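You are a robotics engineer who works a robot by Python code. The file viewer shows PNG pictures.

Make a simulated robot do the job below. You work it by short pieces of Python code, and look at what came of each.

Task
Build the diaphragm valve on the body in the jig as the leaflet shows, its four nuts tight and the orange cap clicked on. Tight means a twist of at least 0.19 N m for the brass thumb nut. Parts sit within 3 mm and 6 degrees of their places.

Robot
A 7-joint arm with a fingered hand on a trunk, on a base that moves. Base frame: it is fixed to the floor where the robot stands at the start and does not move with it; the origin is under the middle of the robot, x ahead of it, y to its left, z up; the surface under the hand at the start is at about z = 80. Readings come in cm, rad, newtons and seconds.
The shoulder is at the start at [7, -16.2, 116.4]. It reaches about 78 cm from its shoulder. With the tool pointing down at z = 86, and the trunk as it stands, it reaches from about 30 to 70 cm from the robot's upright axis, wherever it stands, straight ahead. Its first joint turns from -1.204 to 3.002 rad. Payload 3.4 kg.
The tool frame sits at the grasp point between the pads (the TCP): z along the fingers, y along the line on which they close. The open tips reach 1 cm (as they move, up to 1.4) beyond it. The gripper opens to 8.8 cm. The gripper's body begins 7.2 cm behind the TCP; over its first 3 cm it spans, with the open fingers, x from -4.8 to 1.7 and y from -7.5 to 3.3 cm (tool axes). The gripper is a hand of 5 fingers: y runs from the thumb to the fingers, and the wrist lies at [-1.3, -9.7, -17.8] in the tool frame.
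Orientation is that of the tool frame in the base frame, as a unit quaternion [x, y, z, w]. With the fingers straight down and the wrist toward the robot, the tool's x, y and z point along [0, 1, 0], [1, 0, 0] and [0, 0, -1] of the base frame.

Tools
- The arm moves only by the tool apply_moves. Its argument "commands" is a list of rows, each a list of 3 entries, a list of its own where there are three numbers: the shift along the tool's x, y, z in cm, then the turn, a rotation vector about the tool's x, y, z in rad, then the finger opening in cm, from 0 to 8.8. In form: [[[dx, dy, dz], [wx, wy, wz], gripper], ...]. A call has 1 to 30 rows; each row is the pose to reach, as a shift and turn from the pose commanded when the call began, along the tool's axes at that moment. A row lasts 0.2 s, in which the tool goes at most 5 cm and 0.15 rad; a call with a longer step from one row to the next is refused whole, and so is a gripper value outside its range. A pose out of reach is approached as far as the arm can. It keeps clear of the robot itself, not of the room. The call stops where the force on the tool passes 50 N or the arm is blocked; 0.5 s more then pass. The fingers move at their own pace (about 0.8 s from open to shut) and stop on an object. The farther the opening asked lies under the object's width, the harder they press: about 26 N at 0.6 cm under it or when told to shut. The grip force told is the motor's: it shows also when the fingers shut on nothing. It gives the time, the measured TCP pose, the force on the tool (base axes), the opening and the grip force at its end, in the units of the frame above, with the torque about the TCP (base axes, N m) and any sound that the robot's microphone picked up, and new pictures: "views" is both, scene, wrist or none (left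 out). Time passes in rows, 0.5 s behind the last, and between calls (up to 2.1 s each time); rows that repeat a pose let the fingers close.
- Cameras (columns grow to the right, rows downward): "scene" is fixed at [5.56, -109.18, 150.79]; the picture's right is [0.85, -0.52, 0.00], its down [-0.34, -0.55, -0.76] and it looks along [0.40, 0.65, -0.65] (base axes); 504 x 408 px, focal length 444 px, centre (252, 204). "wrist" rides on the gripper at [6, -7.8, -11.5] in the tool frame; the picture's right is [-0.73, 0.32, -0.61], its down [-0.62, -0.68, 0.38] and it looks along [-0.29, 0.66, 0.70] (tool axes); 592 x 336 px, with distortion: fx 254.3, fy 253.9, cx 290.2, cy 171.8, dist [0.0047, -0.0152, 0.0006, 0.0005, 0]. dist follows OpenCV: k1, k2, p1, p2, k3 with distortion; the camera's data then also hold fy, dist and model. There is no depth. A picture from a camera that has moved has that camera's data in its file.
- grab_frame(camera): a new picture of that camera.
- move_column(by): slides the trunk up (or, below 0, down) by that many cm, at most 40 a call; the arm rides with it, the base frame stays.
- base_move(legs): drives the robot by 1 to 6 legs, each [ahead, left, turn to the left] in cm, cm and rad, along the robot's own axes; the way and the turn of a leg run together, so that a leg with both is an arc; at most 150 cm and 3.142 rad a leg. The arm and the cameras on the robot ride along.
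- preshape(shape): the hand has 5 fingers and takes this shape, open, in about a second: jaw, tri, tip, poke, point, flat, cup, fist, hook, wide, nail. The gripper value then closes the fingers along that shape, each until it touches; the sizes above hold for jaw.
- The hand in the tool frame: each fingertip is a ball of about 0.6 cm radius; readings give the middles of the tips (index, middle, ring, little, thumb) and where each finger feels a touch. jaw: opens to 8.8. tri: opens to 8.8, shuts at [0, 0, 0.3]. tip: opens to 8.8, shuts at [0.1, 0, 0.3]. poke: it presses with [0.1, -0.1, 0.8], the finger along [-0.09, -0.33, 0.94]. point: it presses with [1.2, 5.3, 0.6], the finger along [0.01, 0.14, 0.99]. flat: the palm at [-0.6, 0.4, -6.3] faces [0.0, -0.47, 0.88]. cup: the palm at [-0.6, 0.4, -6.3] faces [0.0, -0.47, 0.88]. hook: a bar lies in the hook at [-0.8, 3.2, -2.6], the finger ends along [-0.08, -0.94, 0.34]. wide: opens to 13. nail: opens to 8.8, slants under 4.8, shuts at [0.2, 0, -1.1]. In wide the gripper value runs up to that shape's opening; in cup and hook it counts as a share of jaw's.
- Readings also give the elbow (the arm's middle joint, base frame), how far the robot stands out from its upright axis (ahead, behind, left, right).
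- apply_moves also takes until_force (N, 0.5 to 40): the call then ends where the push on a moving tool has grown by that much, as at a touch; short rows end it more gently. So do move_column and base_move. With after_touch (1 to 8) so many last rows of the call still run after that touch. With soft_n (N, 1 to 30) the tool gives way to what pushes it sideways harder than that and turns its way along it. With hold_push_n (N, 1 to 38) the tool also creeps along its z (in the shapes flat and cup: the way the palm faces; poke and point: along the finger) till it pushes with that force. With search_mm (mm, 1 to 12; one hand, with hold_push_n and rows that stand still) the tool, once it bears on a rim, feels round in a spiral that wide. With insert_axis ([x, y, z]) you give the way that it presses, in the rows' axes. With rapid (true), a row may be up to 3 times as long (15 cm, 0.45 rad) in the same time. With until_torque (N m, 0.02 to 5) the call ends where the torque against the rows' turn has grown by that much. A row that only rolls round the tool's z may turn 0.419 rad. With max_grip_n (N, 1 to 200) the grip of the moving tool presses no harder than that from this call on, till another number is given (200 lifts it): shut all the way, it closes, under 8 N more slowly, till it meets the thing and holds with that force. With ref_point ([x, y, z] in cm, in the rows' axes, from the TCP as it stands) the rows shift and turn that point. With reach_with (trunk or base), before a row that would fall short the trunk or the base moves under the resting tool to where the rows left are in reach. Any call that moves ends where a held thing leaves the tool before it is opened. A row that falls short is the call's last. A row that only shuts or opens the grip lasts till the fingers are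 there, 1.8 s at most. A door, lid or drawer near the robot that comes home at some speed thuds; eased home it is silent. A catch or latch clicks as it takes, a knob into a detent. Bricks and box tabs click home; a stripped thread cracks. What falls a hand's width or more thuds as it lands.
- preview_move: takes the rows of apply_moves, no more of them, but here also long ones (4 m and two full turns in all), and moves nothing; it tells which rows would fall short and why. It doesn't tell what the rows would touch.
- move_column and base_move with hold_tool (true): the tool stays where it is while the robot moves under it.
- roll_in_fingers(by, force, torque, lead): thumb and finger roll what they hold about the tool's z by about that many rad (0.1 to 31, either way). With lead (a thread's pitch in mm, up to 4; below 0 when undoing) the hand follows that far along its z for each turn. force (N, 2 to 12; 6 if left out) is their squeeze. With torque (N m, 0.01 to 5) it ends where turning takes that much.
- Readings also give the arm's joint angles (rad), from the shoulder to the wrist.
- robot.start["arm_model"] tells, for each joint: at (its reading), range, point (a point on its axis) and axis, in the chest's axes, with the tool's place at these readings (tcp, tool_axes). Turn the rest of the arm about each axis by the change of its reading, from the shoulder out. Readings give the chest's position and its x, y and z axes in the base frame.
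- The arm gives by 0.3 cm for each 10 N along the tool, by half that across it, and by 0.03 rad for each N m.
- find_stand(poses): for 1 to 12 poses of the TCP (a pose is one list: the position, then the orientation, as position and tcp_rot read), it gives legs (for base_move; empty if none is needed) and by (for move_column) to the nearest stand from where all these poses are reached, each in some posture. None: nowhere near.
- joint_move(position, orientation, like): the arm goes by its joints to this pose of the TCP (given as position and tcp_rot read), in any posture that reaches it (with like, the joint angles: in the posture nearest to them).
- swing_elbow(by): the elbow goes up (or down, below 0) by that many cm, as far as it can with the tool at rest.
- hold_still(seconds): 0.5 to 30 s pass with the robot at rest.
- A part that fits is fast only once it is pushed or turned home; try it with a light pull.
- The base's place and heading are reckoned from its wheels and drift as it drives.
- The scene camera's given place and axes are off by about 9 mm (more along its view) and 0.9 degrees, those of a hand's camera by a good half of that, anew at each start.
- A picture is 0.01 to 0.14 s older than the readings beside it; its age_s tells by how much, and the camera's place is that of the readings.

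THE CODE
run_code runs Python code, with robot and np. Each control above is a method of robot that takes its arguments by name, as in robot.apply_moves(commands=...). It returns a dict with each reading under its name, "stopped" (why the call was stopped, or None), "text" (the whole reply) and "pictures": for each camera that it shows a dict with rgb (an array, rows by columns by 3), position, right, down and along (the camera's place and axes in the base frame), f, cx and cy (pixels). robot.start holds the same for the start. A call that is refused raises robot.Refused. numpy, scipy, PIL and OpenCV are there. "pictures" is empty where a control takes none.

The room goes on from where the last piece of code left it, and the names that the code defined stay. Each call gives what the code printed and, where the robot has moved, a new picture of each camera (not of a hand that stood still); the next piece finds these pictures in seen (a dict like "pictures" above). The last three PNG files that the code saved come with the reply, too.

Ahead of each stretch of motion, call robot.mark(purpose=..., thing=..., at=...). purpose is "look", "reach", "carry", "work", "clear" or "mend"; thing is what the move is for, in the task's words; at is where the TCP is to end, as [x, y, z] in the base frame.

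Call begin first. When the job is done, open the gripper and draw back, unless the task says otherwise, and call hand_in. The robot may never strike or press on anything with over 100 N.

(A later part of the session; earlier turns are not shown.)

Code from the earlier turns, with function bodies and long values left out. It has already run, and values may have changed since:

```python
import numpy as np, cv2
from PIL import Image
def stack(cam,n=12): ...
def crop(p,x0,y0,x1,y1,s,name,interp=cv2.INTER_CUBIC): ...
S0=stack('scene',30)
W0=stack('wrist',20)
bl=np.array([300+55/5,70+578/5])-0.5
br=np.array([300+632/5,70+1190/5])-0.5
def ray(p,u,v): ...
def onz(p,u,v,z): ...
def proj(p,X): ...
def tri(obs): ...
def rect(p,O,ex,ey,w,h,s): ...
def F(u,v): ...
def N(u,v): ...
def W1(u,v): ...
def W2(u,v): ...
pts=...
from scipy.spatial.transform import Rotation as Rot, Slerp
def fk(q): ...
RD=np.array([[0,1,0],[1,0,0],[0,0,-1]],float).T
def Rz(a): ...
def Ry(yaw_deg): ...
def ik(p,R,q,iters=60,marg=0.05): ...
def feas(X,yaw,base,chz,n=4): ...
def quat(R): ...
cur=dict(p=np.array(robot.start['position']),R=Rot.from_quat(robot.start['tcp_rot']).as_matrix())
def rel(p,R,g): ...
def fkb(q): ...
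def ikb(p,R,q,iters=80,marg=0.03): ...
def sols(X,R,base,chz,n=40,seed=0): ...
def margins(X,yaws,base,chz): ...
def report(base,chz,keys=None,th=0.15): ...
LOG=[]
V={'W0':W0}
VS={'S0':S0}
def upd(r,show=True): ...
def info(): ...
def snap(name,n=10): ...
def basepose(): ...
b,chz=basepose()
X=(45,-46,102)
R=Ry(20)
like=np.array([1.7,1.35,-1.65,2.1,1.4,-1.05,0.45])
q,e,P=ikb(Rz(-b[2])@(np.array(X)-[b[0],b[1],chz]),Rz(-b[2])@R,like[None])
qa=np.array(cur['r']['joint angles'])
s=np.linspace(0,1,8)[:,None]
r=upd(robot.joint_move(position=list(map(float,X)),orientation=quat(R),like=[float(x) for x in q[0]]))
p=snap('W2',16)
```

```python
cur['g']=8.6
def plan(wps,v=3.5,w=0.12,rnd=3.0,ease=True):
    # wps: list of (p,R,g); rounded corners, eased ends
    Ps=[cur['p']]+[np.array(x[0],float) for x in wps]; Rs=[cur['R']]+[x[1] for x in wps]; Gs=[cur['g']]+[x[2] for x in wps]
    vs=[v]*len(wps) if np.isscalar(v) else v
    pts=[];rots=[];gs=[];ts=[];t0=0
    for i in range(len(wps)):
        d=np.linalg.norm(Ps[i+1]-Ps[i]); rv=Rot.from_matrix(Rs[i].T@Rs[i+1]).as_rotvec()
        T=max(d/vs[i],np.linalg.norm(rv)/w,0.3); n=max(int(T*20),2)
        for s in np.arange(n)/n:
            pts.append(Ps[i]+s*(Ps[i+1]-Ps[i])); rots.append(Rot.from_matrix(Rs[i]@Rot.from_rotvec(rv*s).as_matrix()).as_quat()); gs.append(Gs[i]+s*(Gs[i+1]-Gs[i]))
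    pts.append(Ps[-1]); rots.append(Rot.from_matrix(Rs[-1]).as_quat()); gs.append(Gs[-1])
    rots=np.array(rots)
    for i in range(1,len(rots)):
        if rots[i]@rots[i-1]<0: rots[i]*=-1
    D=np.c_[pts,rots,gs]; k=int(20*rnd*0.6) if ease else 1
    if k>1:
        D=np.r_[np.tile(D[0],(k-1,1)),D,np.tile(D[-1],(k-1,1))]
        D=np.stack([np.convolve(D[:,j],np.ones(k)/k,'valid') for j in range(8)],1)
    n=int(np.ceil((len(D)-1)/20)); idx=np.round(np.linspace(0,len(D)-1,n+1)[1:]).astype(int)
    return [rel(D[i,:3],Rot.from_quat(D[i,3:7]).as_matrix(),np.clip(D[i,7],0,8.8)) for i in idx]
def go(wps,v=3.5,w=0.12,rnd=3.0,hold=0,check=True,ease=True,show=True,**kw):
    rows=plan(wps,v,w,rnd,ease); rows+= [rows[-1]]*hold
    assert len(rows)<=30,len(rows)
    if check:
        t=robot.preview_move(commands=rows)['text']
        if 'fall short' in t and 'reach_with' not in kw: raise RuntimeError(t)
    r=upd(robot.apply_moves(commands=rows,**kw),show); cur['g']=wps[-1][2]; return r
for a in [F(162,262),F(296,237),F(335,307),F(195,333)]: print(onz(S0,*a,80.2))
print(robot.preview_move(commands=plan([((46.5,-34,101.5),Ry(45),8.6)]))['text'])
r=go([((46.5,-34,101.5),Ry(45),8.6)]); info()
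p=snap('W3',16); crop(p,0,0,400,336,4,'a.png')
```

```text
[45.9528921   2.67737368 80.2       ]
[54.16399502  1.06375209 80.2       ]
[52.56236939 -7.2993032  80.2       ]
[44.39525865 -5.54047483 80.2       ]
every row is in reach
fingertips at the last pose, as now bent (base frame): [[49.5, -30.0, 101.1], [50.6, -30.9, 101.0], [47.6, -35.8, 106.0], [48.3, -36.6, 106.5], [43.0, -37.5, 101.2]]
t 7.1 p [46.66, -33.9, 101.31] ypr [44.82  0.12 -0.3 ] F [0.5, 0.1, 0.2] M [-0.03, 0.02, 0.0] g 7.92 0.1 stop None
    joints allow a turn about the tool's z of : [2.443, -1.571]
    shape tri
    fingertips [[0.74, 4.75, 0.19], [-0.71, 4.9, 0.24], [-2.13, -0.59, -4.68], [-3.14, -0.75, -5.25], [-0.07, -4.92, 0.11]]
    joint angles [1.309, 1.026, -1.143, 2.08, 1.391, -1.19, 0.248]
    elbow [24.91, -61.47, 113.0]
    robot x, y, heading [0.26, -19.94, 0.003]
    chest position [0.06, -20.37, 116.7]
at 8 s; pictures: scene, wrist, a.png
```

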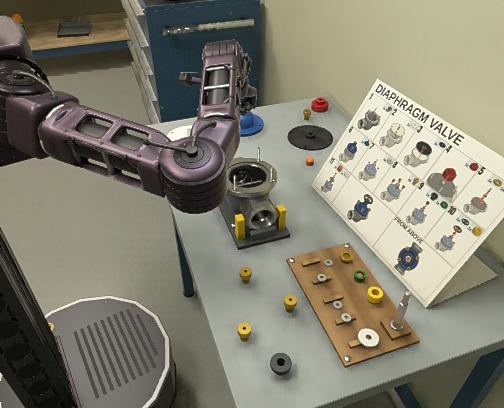

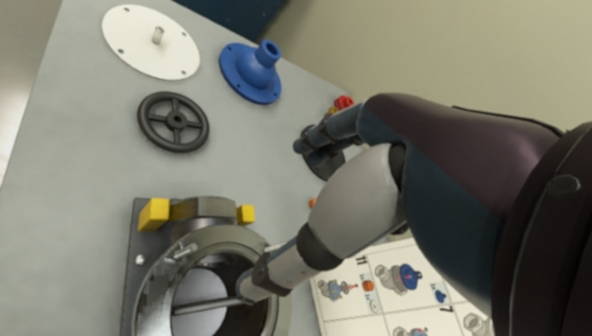

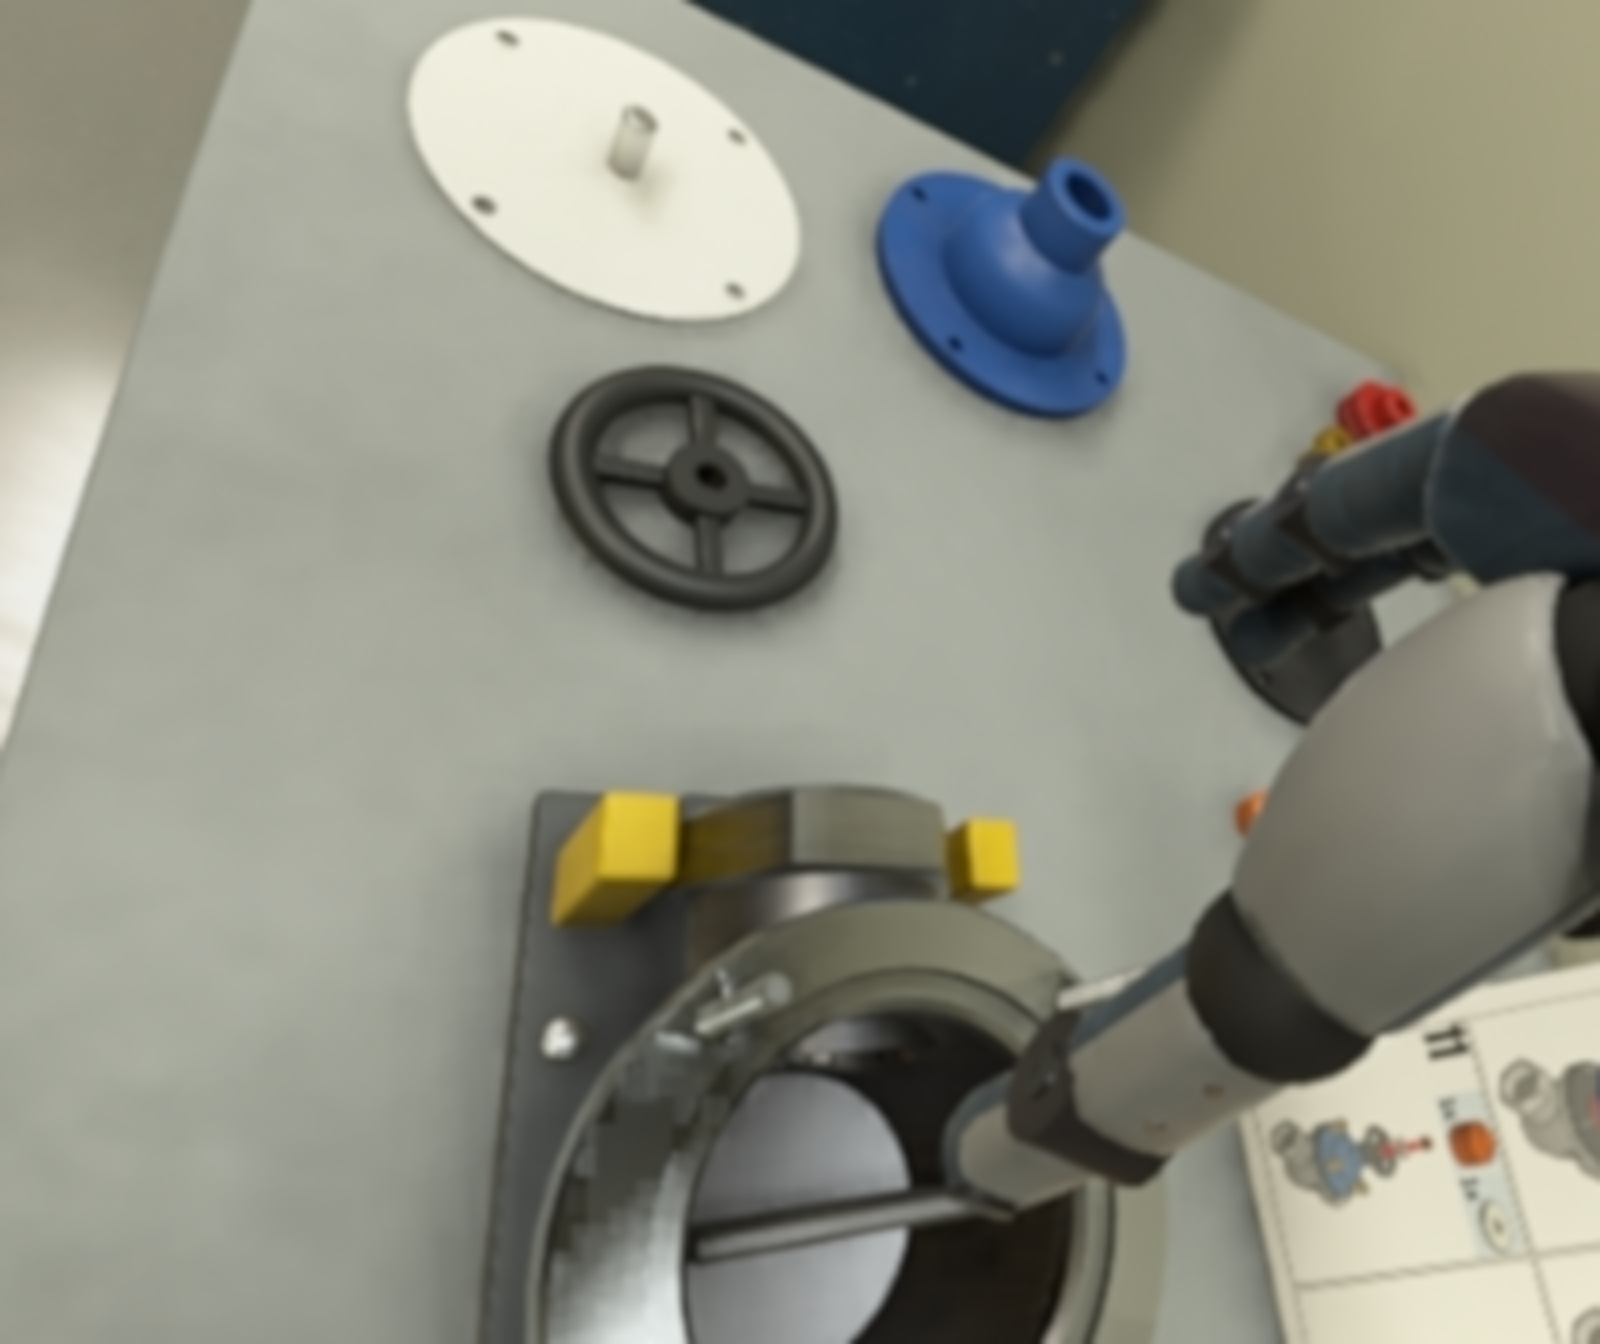

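```python
def camR(p): 
    M=np.array([p['right'],p['down'],p['along']]).T
    u,s,vt=np.linalg.svd(M); return u@vt
for k,p in V.items():
    print(k,p['position'],p['age_s'],np.round(p['R'].T@(p['position']-p['tcp']),3),np.round(Rot.from_matrix(p['R'].T@camR(p)).as_rotvec(),4))
for i in range(3):
    p=robot.grab_frame(camera='wrist')['pictures']['wrist']; print(p['position'],p['right'],p['along'],p['age_s'])
print(V['W3']['right'],V['W3']['along'])
p2=stack('wrist',16); d=p2['rgb']-V['W3']['rgb']
sh=cv2.phaseCorrelate(p2['rgb'][:200,:280].mean(2).astype(np.float64),V['W3']['rgb'][:200,:280].mean(2).astype(np.float64)); print(sh, d.std())
print(seen['wrist']['position'])
```

```text
W0 [ 28.15 -35.41 129.75] 0.021 [  6.052  -7.69  -11.383] [-0.689   0.7934  2.3735]
W1 [ 28.05 -55.66 129.96] 0.021 [  5.946  -7.786 -11.491] [-0.6861  0.7986  2.3731]
W2 [ 35.58 -43.13 113.45] 0.03 [  6.001  -7.739 -11.313] [-0.6863  0.7946  2.3742]
W3 [ 36.78 -35.11 112.85] 0.036 [  6.046  -7.886 -11.555] [-0.6851  0.7971  2.3768]
[ 36.78 -35.11 112.85] [ 0.7399 -0.2855  0.6091] [ 0.6712  0.2543 -0.6963] 0.032
[ 36.78 -35.11 112.85] [ 0.7399 -0.2855  0.6091] [ 0.6712  0.2543 -0.6963] 0.035
[ 36.78 -35.11 112.85] [ 0.7399 -0.2855  0.6091] [ 0.6712  0.2543 -0.6963] 0.038
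[ 0.7399 -0.2855  0.609 ] [ 0.6712  0.2543 -0.6963]
((0.07185382112507455, 0.0152678538701565), 0.997875191023221) 1.4240353
[ 36.78 -35.11 112.85]
at 12 s; pictures: none, as the robot has not moved
```

```python
cmd=dict(p=np.array([46.5,-34,101.5])+np.array([0.09,0.08,-0.13]),R=Ry(45))
def rel(p,R,g):
    return [[float(x) for x in cmd['R'].T@(np.array(p,float)-cmd['p'])],[float(x) for x in Rot.from_matrix(cmd['R'].T@R).as_rotvec()],float(g)]
cmd['R']=Rot.from_matrix([cur['R'],Ry(45)]).mean([2,1]).as_matrix()
def plan(wps,v=3.5,w=0.12,rnd=3.0,ease=True):
    Ps=[cmd['p']]+[np.array(x[0],float) for x in wps]; Rs=[cmd['R']]+[x[1] for x in wps]; Gs=[cur['g']]+[x[2] for x in wps]
    vs=[v]*len(wps) if np.isscalar(v) else v
    pts=[];rots=[];gs=[]
    for i in range(len(wps)):
        d=np.linalg.norm(Ps[i+1]-Ps[i]); rv=Rot.from_matrix(Rs[i].T@Rs[i+1]).as_rotvec()
        T=max(d/vs[i],np.linalg.norm(rv)/w,0.3); n=max(int(T*20),2)
        s=(np.arange(n)/n)[:,None]
        pts+=list(Ps[i]+s*(Ps[i+1]-Ps[i])); rots+=list((Rot.from_matrix(Rs[i])*Rot.from_rotvec(rv*s)).as_quat()); gs+=list(Gs[i]+s[:,0]*(Gs[i+1]-Gs[i]))
    pts.append(Ps[-1]); rots.append(Rot.from_matrix(Rs[-1]).as_quat()); gs.append(Gs[-1])
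    rots=np.array(rots)
    for i in range(1,len(rots)):
        if rots[i]@rots[i-1]<0: rots[i]*=-1
    D=np.c_[pts,rots,gs]; k=int(20*rnd*0.6) if ease else 1
    if k>1:
        D=np.r_[np.tile(D[0],(k-1,1)),D,np.tile(D[-1],(k-1,1))]
        D=np.stack([np.convolve(D[:,j],np.ones(k)/k,'valid') for j in range(8)],1)
    n=int(np.ceil((len(D)-1)/20)); idx=np.round(np.linspace(0,len(D)-1,n+1)[1:]).astype(int)
    return [rel(D[i,:3],Rot.from_quat(D[i,3:7]).as_matrix(),np.clip(D[i,7],0,8.8)) for i in idx]
def go(wps,v=3.5,w=0.12,rnd=3.0,hold=0,check=True,ease=True,show=True,**kw):
    rows=plan(wps,v,w,rnd,ease); rows+= [rows[-1]]*hold
    assert len(rows)<=30,len(rows)
    if check:
        t=robot.preview_move(commands=rows)['text']
        if 'fall short' in t and 'reach_with' not in kw: raise RuntimeError(t)
    r=upd(robot.apply_moves(commands=rows,**kw),show); cur['g']=wps[-1][2]
    if r['stopped'] or 'hold_push_n' in kw: cmd['p']=cur['p'].copy(); cmd['R']=wps[-1][1] if np.linalg.norm(Rot.from_matrix(wps[-1][1].T@cur['R']).as_rotvec())<0.02 else cur['R'].copy()
    else: cmd['p']=np.array(wps[-1][0],float); cmd['R']=wps[-1][1]
    return r
print(tri([(S0,*F(246,288)),(V['W3'],*W1(624,168))]), onz(V['W3'],*W1(624,168),80.3))
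r=go([((47.5,-24,98),Ry(42),6.5),((49.3,-4.5,88.5),Ry(33),3.6)]); info()
p=snap('W4',16); crop(p,100,36,450,336,4,'a.png'); print(p['position'])
```

```text
(array([50.39318411,  2.60756003, 77.09566466]), [array([-2.3, -0.4]), array([4. , 3.3])]) [48.65835907 -0.30267997 80.3       ]
t 16.4 p [49.24, -4.36, 88.5] ypr [33.03 -0.05 -0.1 ] F [0.5, -0.4, 0.5] M [-0.02, 0.01, 0.02] g 3.3 0.2 stop None
    joints allow a turn about the tool's z of : [1.222, -1.571]
    shape tri
    fingertips [[0.71, 2.34, 0.24], [-0.78, 2.4, 0.3], [-2.13, -0.59, -4.68], [-3.14, -0.75, -5.25], [0.05, -2.28, 0.27]]
    joint angles [1.246, 0.094, -1.525, 1.578, 0.717, -1.201, 0.995]
    elbow [36.51, -36.35, 107.09]
    robot x, y, heading [0.26, -19.94, 0.003]
    chest position [0.07, -20.23, 116.57]
[39.38 -3.79 99.97]
at 16 s; pictures: scene, wrist, a.png
```

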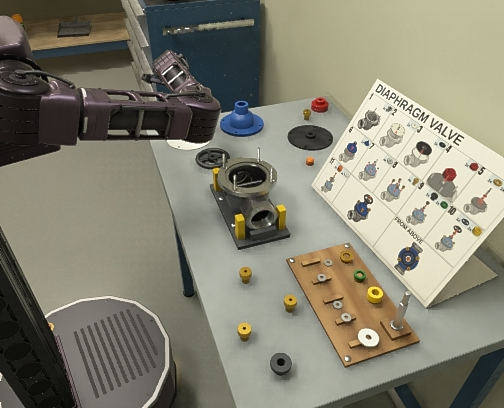

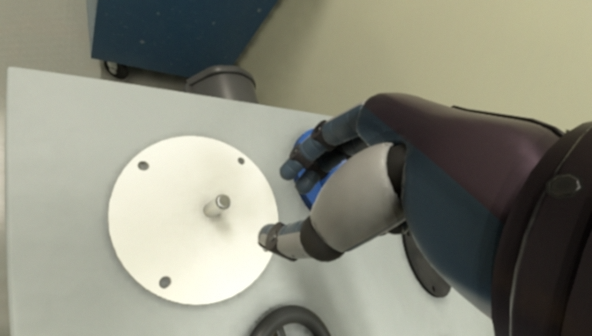

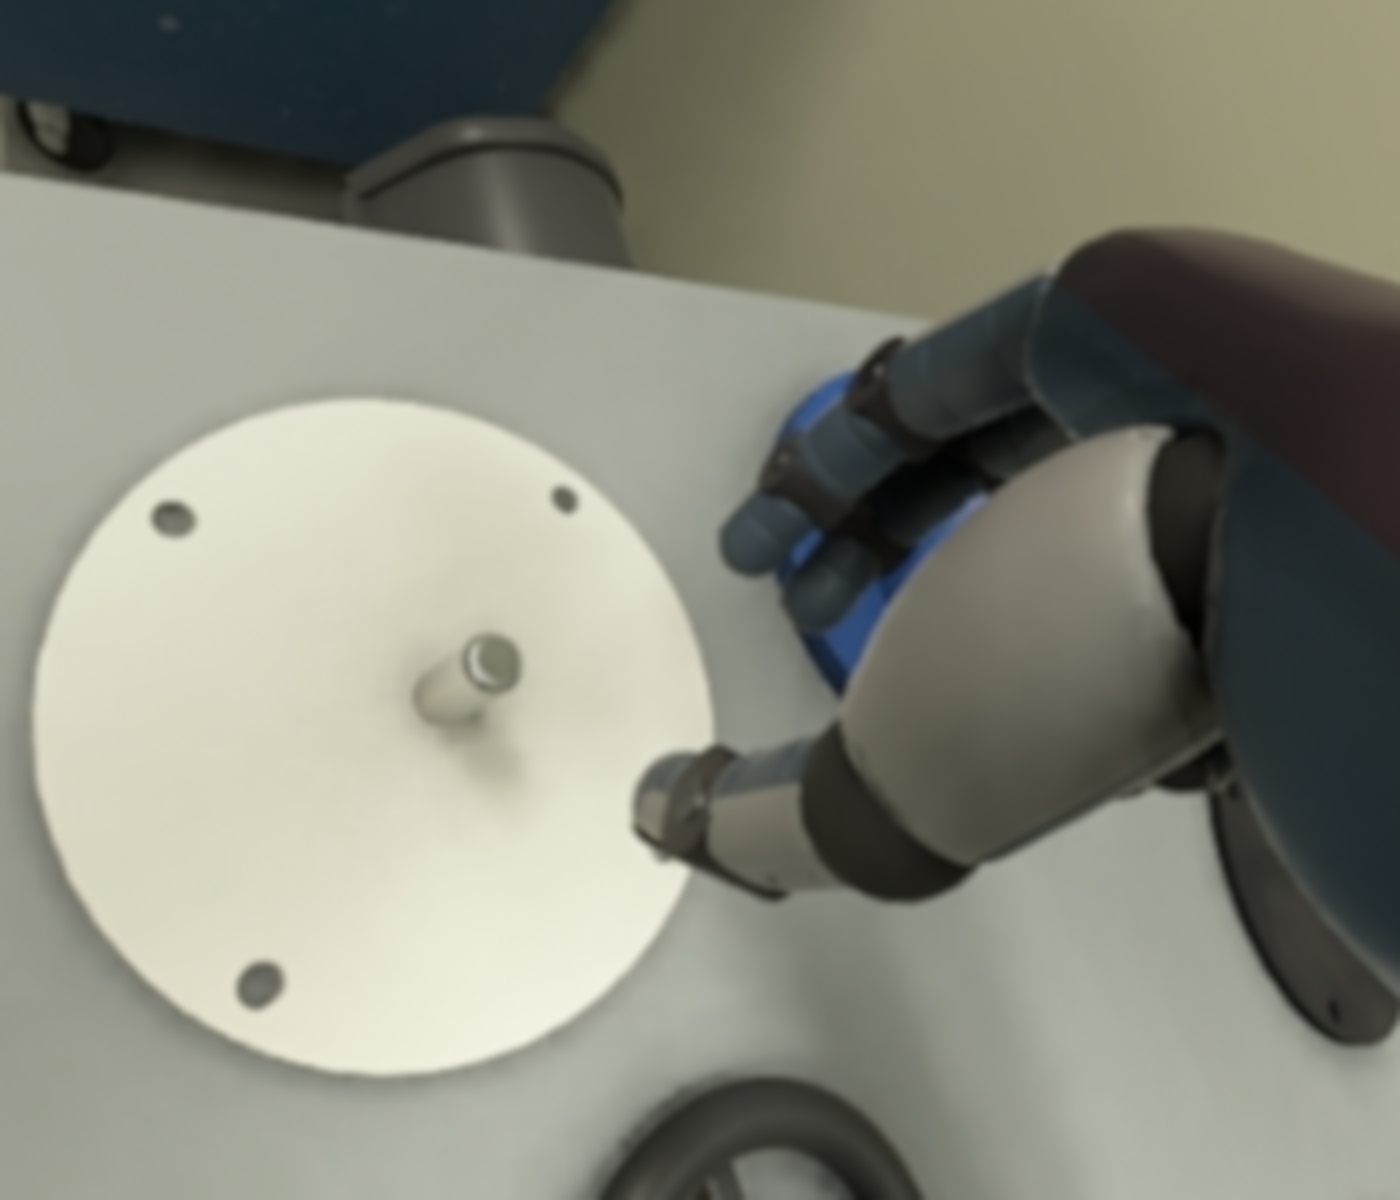

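```python
from scipy.ndimage import map_coordinates, gaussian_filter
V['S0']=S0; S0['stand']=None
PAR={}; PRI={}
def par(name,val,sig=None,reset=False):
    if name not in PAR or reset:
        PAR[name]=np.atleast_1d(np.array(val,float))
        if sig is not None: PRI[name]=(PAR[name].copy(),np.ones_like(PAR[name])*sig)
def rv2R(v): return cv2.Rodrigues(np.array(v,float))[0]
par('he',np.zeros(6),[.5,.5,.5,.01,.01,.01]); par('sc',np.zeros(6),[1,1,1.5,.02,.02,.02])
def reg(name):
    p=V[name]; p['Rc']=camR(p); p['name']=name
    if p['stand'] is not None:
        par('v_'+name,np.zeros(6),[.03,.03,.03,.001,.001,.001])
        par('st%d'%p['stand'],np.zeros(3),[1e-5]*3 if p['stand']==1 else [1,1,.02])
PIV=np.array([48,-38,0.])
def st2w(P,s,X,R=None):
    d=P['st%d'%s]; Q=Rz(d[2]); Xw=(np.array(X,float)-PIV)@Q.T+PIV+[d[0],d[1],0]
    return Xw if R is None else (Xw,Q@R)
def w2st(P,s,X,R=None):
    d=P['st%d'%s]; Q=Rz(d[2]); Xs=(np.array(X,float)-PIV-[d[0],d[1],0])@Q+PIV
    return Xs if R is None else (Xs,Q.T@R)
def campose(P,name):
    p=V[name]; o=np.array(p['position'],float); R=p['Rc']
    if p['stand'] is None:
        d=P['sc']; return o+R@d[:3],R@rv2R(d[3:])
    d=P['he']; e=P['v_'+name]
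    o=o+R@d[:3]+e[:3]; R=rv2R(e[3:])@R@rv2R(d[3:])
    return st2w(P,p['stand'],o,R)
def cam(name,P=None):
    o,R=campose(P or PAR,name); q=dict(V[name]); q.update(position=o,right=R[:,0],down=R[:,1],along=R[:,2]); return q
OBS=[]  # dict(view,fn,uv,n,sig,tag)
def addpt(view,fn,uv,sig=0.5,tag=''):
    if isinstance(fn,str): tag=tag or fn; fn=(lambda P,k=fn:P[k])
    OBS.append(dict(view=view,fn=fn,uv=np.atleast_2d(np.array(uv,float)),n=None,sig=sig,tag=tag))
def resid(P,o,C=None):
    c=C[o['view']] if C else cam(o['view'],P)
    X=np.atleast_2d(o['fn'](P) if not o.get('needcam') else o['fn'](P,c))
    if 'idx' in o: X=X[o['idx']]
    d=proj(c,X)-o['uv']
    return d.ravel() if o['n'] is None else (d*o['n']).sum(1)
class Track(dict):
    def __getitem__(s,k): s.used.add(k); return dict.__getitem__(s,k)
def solve(free=None,obs=None,iters=8,verbose=False):
    obs=OBS if obs is None else obs
    deps=[]
    for o in obs:
        T=Track(PAR); T.used=set(); resid(T,o); deps.append(T.used)
    allu=set().union(*deps)
    names=[k for k in PAR if k in allu and (free is None or k in free)]
    keep=[i for i,d in enumerate(deps) if d&set(names)]; obs=[obs[i] for i in keep]; deps=[deps[i] for i in keep]
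    off=dict(zip(names,np.cumsum([0]+[len(PAR[k]) for k in names]))); n=sum(len(PAR[k]) for k in names)
    views={o['view'] for o in obs}
    for it in range(iters):
        C={v:cam(v) for v in views}; R0_=[resid(PAR,o,C) for o in obs]
        ro=np.cumsum([0]+[len(r) for r in R0_]); J=np.zeros((ro[-1],n))
        for k in names:
            iscam=k in('he','sc') or k.startswith('v_') or (k.startswith('st') and k[2:].isdigit())
            ii=[i for i,d in enumerate(deps) if k in d]
            for j in range(len(PAR[k])):
                PAR[k][j]+=1e-5
                C2={v:cam(v) for v in {obs[i]['view'] for i in ii}} if iscam else C
                for i in ii: J[ro[i]:ro[i+1],off[k]+j]=(resid(PAR,obs[i],C2)-R0_[i])/1e-5
                PAR[k][j]-=1e-5
        r=np.concatenate(R0_); s=np.concatenate([np.full(len(x),o['sig']) for x,o in zip(R0_,obs)])
        rb=np.concatenate([np.full(len(x),o.get('rob',1.5*o['sig'])) for x,o in zip(R0_,obs)])
        w=1/s**2/(1+(r/(rb*(4 if it<2 and iters>4 else 1)))**2)
        H=J.T@(J*w[:,None])+1e-6*np.eye(n); g=J.T@(w*r)
        for k in names:
            if k in PRI:
                m,sg=PRI[k]; sl=np.arange(off[k],off[k]+len(m)); H[sl,sl]+=1/sg**2; g[sl]+=(PAR[k]-m)/sg**2
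        dx=-np.linalg.solve(H,g)
        for k in names: PAR[k]+=dx[off[k]:off[k]+len(PAR[k])]
        if np.abs(dx).max()<2e-4 and it>=2: break
    sd=np.sqrt(np.diag(np.linalg.inv(H))); global SD
    SD={k:sd[off[k]:off[k]+len(PAR[k])] for k in names}
    print('fit: n',len(r),'median|r|',round(float(np.median(np.abs(r))),3))
def show(*ks):
    for k in ks: print(k,np.round(PAR[k],4 if k in('he','sc') or k[:2] in('st','v_') else 3),'+-',np.round(SD[k],3) if k in SD else '')
np.set_printoptions(suppress=True,linewidth=170)
for k in V: reg(k)
# valve: x,y,angle of stud B ; vd: bolt radius, flange z, stud top z
par('valve',[47.8,-38.5,np.radians(32.4)]); par('vd',[6.05,90,94])
SA={'B':0,'A':1,'D':2,'C':3}
def stud(P,k,z): 
    a=P['valve'][2]+SA[k]*np.pi/2; return np.array([P['valve'][0]+P['vd'][0]*np.cos(a),P['valve'][1]+P['vd'][0]*np.sin(a),z])
def C3(u,v): return (u/3-1/3,v/3-1/3)
def C4(u,v): return (100+u/4-.375,36+v/4-.375)
man={'S0':{k:v[0] for k,v in pts.items()},'W0':{k:v[1] for k,v in pts.items()},
'W1':{k:C3(*v) for k,v in dict(studA_top=(38,225),studB_top=(253,173),studC_top=(384,321),studD_top=(197,392),studA_bot=(48,283),studB_bot=(251,222),studC_bot=(370,355),studD_bot=(199,434),screw1=(41,387),screw2=(191,539),orange=(410,140),nut1=(379,780),nut2=(591,816),bscrew=(656,517),bscrew2=(515,632),w1=(630,600),w2=(638,672),w3=(702,742),w4=(741,778),lBL=(458,266),lBR=(864,647),jfl=(272,650),jfr=(466,518),yellow=(786,673)).items()},
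'W2':{k:W1(*v) for k,v in dict(studA_top=(490,465),studB_top=(881,432),studC_top=(1031,745),studD_top=(677,884),studA_bot=(461,562),studB_bot=(822,510),studC_bot=(955,793),studD_bot=(621,936),screw1=(361,703),screw2=(510,1050),orange=(1014,395),wheelhub=(266,142),blackhub=(1002,181),bscrew=(1243,1101),bscrew2=(992,1331),lBL=(1033,598),jbl=(229,494),jfl=(566,1322),jfr=(960,1064),w1=(1185,1283)).items()},
'W3':{k:W1(*v) for k,v in dict(studA_top=(776,991),studA_bot=(704,1026),screw1=(560,1038),wheelhub=(712,474),wh1=(507,38),wh0=(737,135),white_h=(735,290),wh2=(484,205),blue_h3=(920,193),blue_h1=(955,344),blue_h2=(1102,378),jbl=(537,792),pin=(640,120)).items()},
'W4':{k:C4(*v) for k,v in dict(wh1=(173,519),wh0=(565,499),wh2=(260,985),pin=(492,662)).items()}}
man['S0'].update(wh1=F(162,262),wh0=F(296,237),wh2=F(195,333),lBL=tuple(bl),lBR=tuple(br),bscrew2=N(360,152),w1=N(541,163),w2=N(509,237),w3=N(588,373),w4=N(631,436),pin=F(245,249))
man['W0'].update(lBL=W1(910,599),jbl=W1(393,735),jfl=W1(790,1123))
allk=set().union(*[set(m) for m in man.values()])
for k in allk:
    ob=[(V[v],*m[k]) for v,m in man.items() if k in m]
    if len(ob)<2: continue
    if k.startswith('stud'): fn=(lambda P,k=k: stud(P,k[4],P['vd'][2 if k.endswith('top') else 1]))
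    else: par(k,tri(ob)[0]); fn=k
    for v,m in man.items():
        if k in m: addpt(v,fn,m[k],0.6,tag='man_'+k)
solve(iters=12)
show('he','sc','st0','valve','vd',*[k for k in sorted(allk) if k in PAR]); show(*['v_W%d'%i for i in range(5)])
```

```text
fit: n 258 median|r| 0.139
he [ 0.0442  0.7604 -0.448  -0.0118  0.007  -0.0061] +- [0.312 0.211 0.346 0.003 0.002 0.002]
sc [-0.3059  0.114   0.4073  0.0042 -0.0024 -0.0112] +- [0.376 0.486 0.524 0.004 0.003 0.004]
st0 [-0.0324 -0.1621 -0.0002] +- [0.097 0.109 0.002]
valve [ 46.252 -39.598   0.58 ] +- [0.206 0.128 0.004]
vd [ 5.848 91.22  94.964] +- [0.034 0.488 0.48 ]
blackhub [ 78.978 -20.783  81.921] +- [0.454 0.277 0.6  ]
blue_h1 [60.904 -8.261 81.471] +- [0.346 0.324 0.619]
blue_h2 [69.065 -8.627 81.604] +- [0.418 0.335 0.627]
blue_h3 [60.983 -0.27  81.752] +- [0.364 0.407 0.642]
bscrew [ 58.567 -61.387  81.261] +- [0.285 0.199 0.535]
bscrew2 [ 45.846 -58.765  81.271] +- [0.223 0.175 0.518]
disc [ 46.331 -81.363  82.379] +- [0.276 0.259 0.556]
jbl [ 42.638 -27.048  81.74 ] +- [0.194 0.172 0.563]
jfl [ 38.033 -49.755  81.042] +- [0.187 0.144 0.563]
jfr [ 49.959 -52.12   81.382] +- [0.285 0.171 0.625]
lBL [ 64.93  -39.99   81.122] +- [0.329 0.182 0.559]
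lBR [ 61.175 -81.618  80.86 ] +- [0.366 0.273 0.604]
nut1 [ 35.069 -57.931  83.311] +- [0.197 0.156 0.524]
nut2 [ 38.739 -68.241  83.309] +- [0.223 0.192 0.532]
nut4 [ 84.398 -11.479  83.626] +- [0.535 0.355 0.653]
orange [ 70.895 -31.403  81.488] +- [0.373 0.213 0.573]
pin [48.409 -2.452 83.131] +- [0.176 0.141 0.501]
post_bl [ 43.349 -30.072  87.772] +- [0.226 0.166 0.536]
post_fl [ 39.797 -47.203  87.469] +- [0.211 0.156 0.517]
post_fr [ 49.214 -49.186  87.289] +- [0.253 0.173 0.525]
screw1 [ 42.337 -33.611  81.722] +- [0.192 0.135 0.516]
screw2 [ 40.358 -43.366  81.668] +- [0.19  0.135 0.523]
spindle_top [ 52.333 -82.027  91.358] +- [0.292 0.271 0.532]
w1 [ 51.841 -63.327  81.521] +- [0.253 0.197 0.523]
w2 [ 47.738 -66.305  82.288] +- [0.273 0.202 0.567]
w3 [ 46.613 -72.714  81.552] +- [0.274 0.219 0.57 ]
w4 [ 45.761 -76.102  82.272] +- [0.272 0.23  0.567]
wh0 [53.158  0.862 80.853] +- [0.199 0.159 0.515]
wh1 [45.032  2.327 80.811] +- [0.174 0.162 0.527]
wh2 [43.569 -5.801 80.749] +- [0.162 0.132 0.496]
wheelhub [ 48.926 -16.509  81.994] +- [0.216 0.217 0.538]
white_h [51.625 -7.457 80.943] +- [0.261 0.303 0.601]
yellow [ 53.439 -75.157  83.504] +- [0.29  0.235 0.551]
v_W0 [-0.     -0.0001  0.0105  0.     -0.0003 -0.    ] +- [0.03  0.03  0.029 0.001 0.001 0.001]
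v_W1 [-0.0001  0.0034 -0.0056  0.0004  0.0003 -0.0001] +- [0.029 0.029 0.029 0.001 0.001 0.001]
v_W2 [-0.003  -0.0015  0.0031 -0.0001 -0.0004  0.0001] +- [0.026 0.027 0.029 0.001 0.001 0.001]
v_W3 [ 0.0066 -0.0018 -0.0081 -0.0004 -0.     -0.    ] +- [0.029 0.029 0.029 0.001 0.001 0.001]
v_W4 [-0.0033 -0.0002  0.0003  0.      0.      0.    ] +- [0.03  0.03  0.03  0.001 0.001 0.001]
at 16 s; pictures: none, as the robot has not moved
```

```python
def nomcam():
    ps=[p for k,p in V.items() if p['stand'] is not None]
    t=np.mean([p['R'].T@(p['position']-p['tcp']) for p in ps],0)
    return (t*len(ps)+np.array([6,-7.8,-11.5])*6)/(len(ps)+6), Rot.from_matrix([p['R'].T@p['Rc'] for p in ps]).mean().as_matrix()
TC,RC=nomcam()
def toolpose(name,P=None):
    # tool pose in the world, from the camera's reported pose
    P=P or PAR; p=V[name]; e=P['v_'+name]; R=rv2R(e[3:])@p['Rc']@RC.T
    return st2w(P,p['stand'],np.array(p['position'])+e[:3]-R@TC,R)
def t2w(P,name,X):
    o,R=toolpose(name,P); return np.array(X)@R.T+o
for v,i,uv in [('W4',0,C4(752,543)),('W4',1,C4(814,596)),('W2',0,W1(1203,582)),('W2',1,W1(1258,636))]:
    addpt(v,(lambda P,v=v,i=i:t2w(P,v,V[v]['tips'][i])),uv,1.5,'tip')
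HAND=np.array([(305,335),(305,215),(325,175),(362,135),(355,105),(372,88),(592,100),(592,335)])
def circ(c,r,a0=0,a1=360,n=60):
    a=np.radians(np.linspace(a0,a1,n,endpoint=(a1-a0<360))); return np.c_[c[0]+r*np.cos(a),c[1]+r*np.sin(a),np.full(n,c[2])]
def seg(a,b,n=12,m=0.15):
    s=np.linspace(m,1-m,n)[:,None]; return np.array(a)*(1-s)+np.array(b)*s
def sil(c,cen,r,z0,z1,side,n=10):
    d=np.array(cen[:2])-c['position'][:2]; L=np.linalg.norm(d); d/=L; nn=np.array([-d[1],d[0]])
    q=np.array(cen[:2])+r*(side*nn*np.sqrt(1-(r/L)**2)-d*r/L); return seg([*q,z0],[*q,z1],n,0)
EDG={}
def edge(view,tag,fn,w=3,thr=3,sig=0.3,needcam=False,pol=0,chan=None,mask=None):
    EDG[(view,tag)]=dict(view=view,tag=tag,fn=fn,w=w,thr=thr,sig=sig,needcam=needcam,pol=pol,chan=chan,mask=mask)
MASK={}
def inpoly(poly,uv): 
    poly=np.array(poly,np.float32); return np.array([cv2.pointPolygonTest(poly,(float(a),float(b)),False)>=0 for a,b in uv])
def measure(keys=None,w=None):
    global OBS
    for key,e in EDG.items():
        if keys is not None and not keys(key): continue
        OBS[:]=[o for o in OBS if (o['view'],o['tag'])!=key]
        v=e['view']; c=cam(v); X=e['fn'](PAR,c) if e['needcam'] else e['fn'](PAR)
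        uv=proj(c,X); t=np.gradient(uv,axis=0); t/=np.linalg.norm(t,axis=1)[:,None]+1e-9; nrm=np.c_[t[:,1],-t[:,0]]
        im=V[v]['rgb']; h,wd=im.shape[:2]; ww=w or e['w']
        s=np.arange(-ww-1,ww+1.01,0.25)
        S=uv[:,None]+s[None,:,None]*nrm[:,None]
        prof=0
        for dt in (-0.7,0,0.7):
            Q=S+dt*t[:,None]; prof=prof+np.stack([map_coordinates(V[v].setdefault('sp',[__import__('scipy').ndimage.spline_filter(im[...,k].astype(float),3) for k in range(3)])[k] if 'sp' not in V[v] else V[v]['sp'][k],[Q[...,1],Q[...,0]],order=3,prefilter=False,mode='nearest') for k in range(3)],-1)/3
        G=(prof[:,4:]-prof[:,:-4]); s2=s[2:-2]
        if e['chan'] is not None: g=G@np.array(e['chan'],float); g=np.abs(g) if e['pol']==0 else g*e['pol']
        elif e['pol']: g=G.mean(2)*e['pol']
        else: g=np.linalg.norm(G,axis=2)/np.sqrt(3)
        i=np.argmax(g,1); ok=(i>0)&(i<g.shape[1]-1); i=np.clip(i,1,g.shape[1]-2); r=np.arange(len(i))
        a,b_,c_=g[r,i-1],g[r,i],g[r,i+1]; d=s2[i]+0.25*0.5*(a-c_)/(a-2*b_+c_-1e-9)
        ok&=(b_>e['thr'])&(uv[:,0]>3)&(uv[:,0]<wd-4)&(uv[:,1]>3)&(uv[:,1]<h-4)&((X-c['position'])@c['along']>1)
        for m in MASK.get(v,[])+(e['mask'] or [])+([HAND] if V[v]['stand'] is not None else []): ok&=~inpoly(m,uv)
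        if ok.sum()>=2:
            OBS.append(dict(view=v,tag=e['tag'],fn=e['fn'],needcam=e['needcam'],idx=np.where(ok)[0],uv=(uv+d[:,None]*nrm)[ok],n=nrm[ok],sig=e['sig'],rob=0.35))
def overlay(view,x0,y0,x1,y1,s,name,extra=None,gam=1):
    im=cv2.resize(V[view]['rgb'][y0:y1,x0:x1].astype(np.float32),None,fx=s,fy=s,interpolation=cv2.INTER_CUBIC)
    im=np.ascontiguousarray((255*(np.clip(im,0,255)/255)**gam).astype(np.uint8)); c=cam(view)
    def T(uv): return np.round(((np.array(uv)-[x0,y0]+0.5)*s-0.5)*16).astype(int)
    for o in OBS:
        if o['view']!=view: continue
        if o['n'] is None:
            for q in T(proj(c,o['fn'](PAR))): cv2.circle(im,tuple(map(int,q)),32,(0,255,255),-1,cv2.LINE_AA,4)
        else:
            for q,r in zip(T(o['uv']),resid(PAR,o)): cv2.circle(im,tuple(map(int,q)),24,(0,255,0) if abs(r)<0.4 else (255,0,0),-1,cv2.LINE_AA,4)
    for X in extra or []:
        cv2.polylines(im,[T(proj(c,X)).astype(np.int32)],False,(255,0,255),1,cv2.LINE_AA,4)
    Image.fromarray(im).save(name)
def stats(f=lambda o:True):
    for o in OBS:
        if o['n'] is not None and f(o):
            r=resid(PAR,o); print(' ',o['view'],o['tag'],len(r),'med %.2f mad %.2f'%(np.median(r),np.median(np.abs(r-np.median(r)))))
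solve(); show('he','valve','vd','pin','wh0','wh1','wh2')
z0=PAR['wh0'][2]
par('jig',[*PAR['valve'][:2],PAR['valve'][2]-np.pi/4]); par('post',[4.81,8.75,0.8,0.8,PAR['post_fl'][2]]); par('plate',[6.07,11.6,PAR['screw1'][2]-0.2])
def J2W(P,X): return np.array(X,float)@Rz(P['jig'][2]).T+[P['jig'][0],P['jig'][1],0]
def postedge(P,sx,sy,k):
    px,py,hx,hy,z=P['post']; cs=[(-1,-1),(1,-1),(1,1),(-1,1)]
    a,b=cs[k],cs[(k+1)%4]
    return J2W(P,seg([sx*px+a[0]*hx,sy*py+a[1]*hy,z],[sx*px+b[0]*hx,sy*py+b[1]*hy,z],6,0.25))
par('flange',[6.7,4.85,4.15,PAR['vd'][1],PAR['vd'][1]])
ex=[postedge(PAR,sx,sy,k) for sx in(-1,1) for sy in (-1,1) for k in range(4)]+[circ([*PAR['valve'][:2],PAR['vd'][1]],r,0,359) for r in PAR['flange'][:3]]
a_,b_,z_=PAR['plate']; ex.append(J2W(PAR,[[a_,b_,z_],[-a_,b_,z_],[-a_,-b_,z_],[a_,-b_,z_],[a_,b_,z_]]))
overlay('W2',40,80,280,336,5,'a.png',ex); overlay('W1',0,40,180,230,6,'b.png',ex); overlay('W3',110,180,310,336,6,'c.png',ex)
```

```text
fit: n 266 median|r| 0.143
he [ 0.0131  0.7367 -0.3944 -0.0118  0.0066 -0.0063] +- [0.068 0.078 0.201 0.003 0.002 0.002]
valve [ 46.277 -39.558   0.58 ] +- [0.19  0.062 0.003]
vd [ 5.85  91.156 94.902] +- [0.033 0.255 0.237]
pin [48.42  -2.411 83.08 ] +- [0.16  0.083 0.203]
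wh0 [53.168  0.904 80.8  ] +- [0.184 0.108 0.229]
wh1 [45.043  2.367 80.759] +- [0.156 0.119 0.25 ]
wh2 [43.581 -5.761 80.698] +- [0.145 0.074 0.197]
at 16 s; pictures: a.png, b.png, c.png
```

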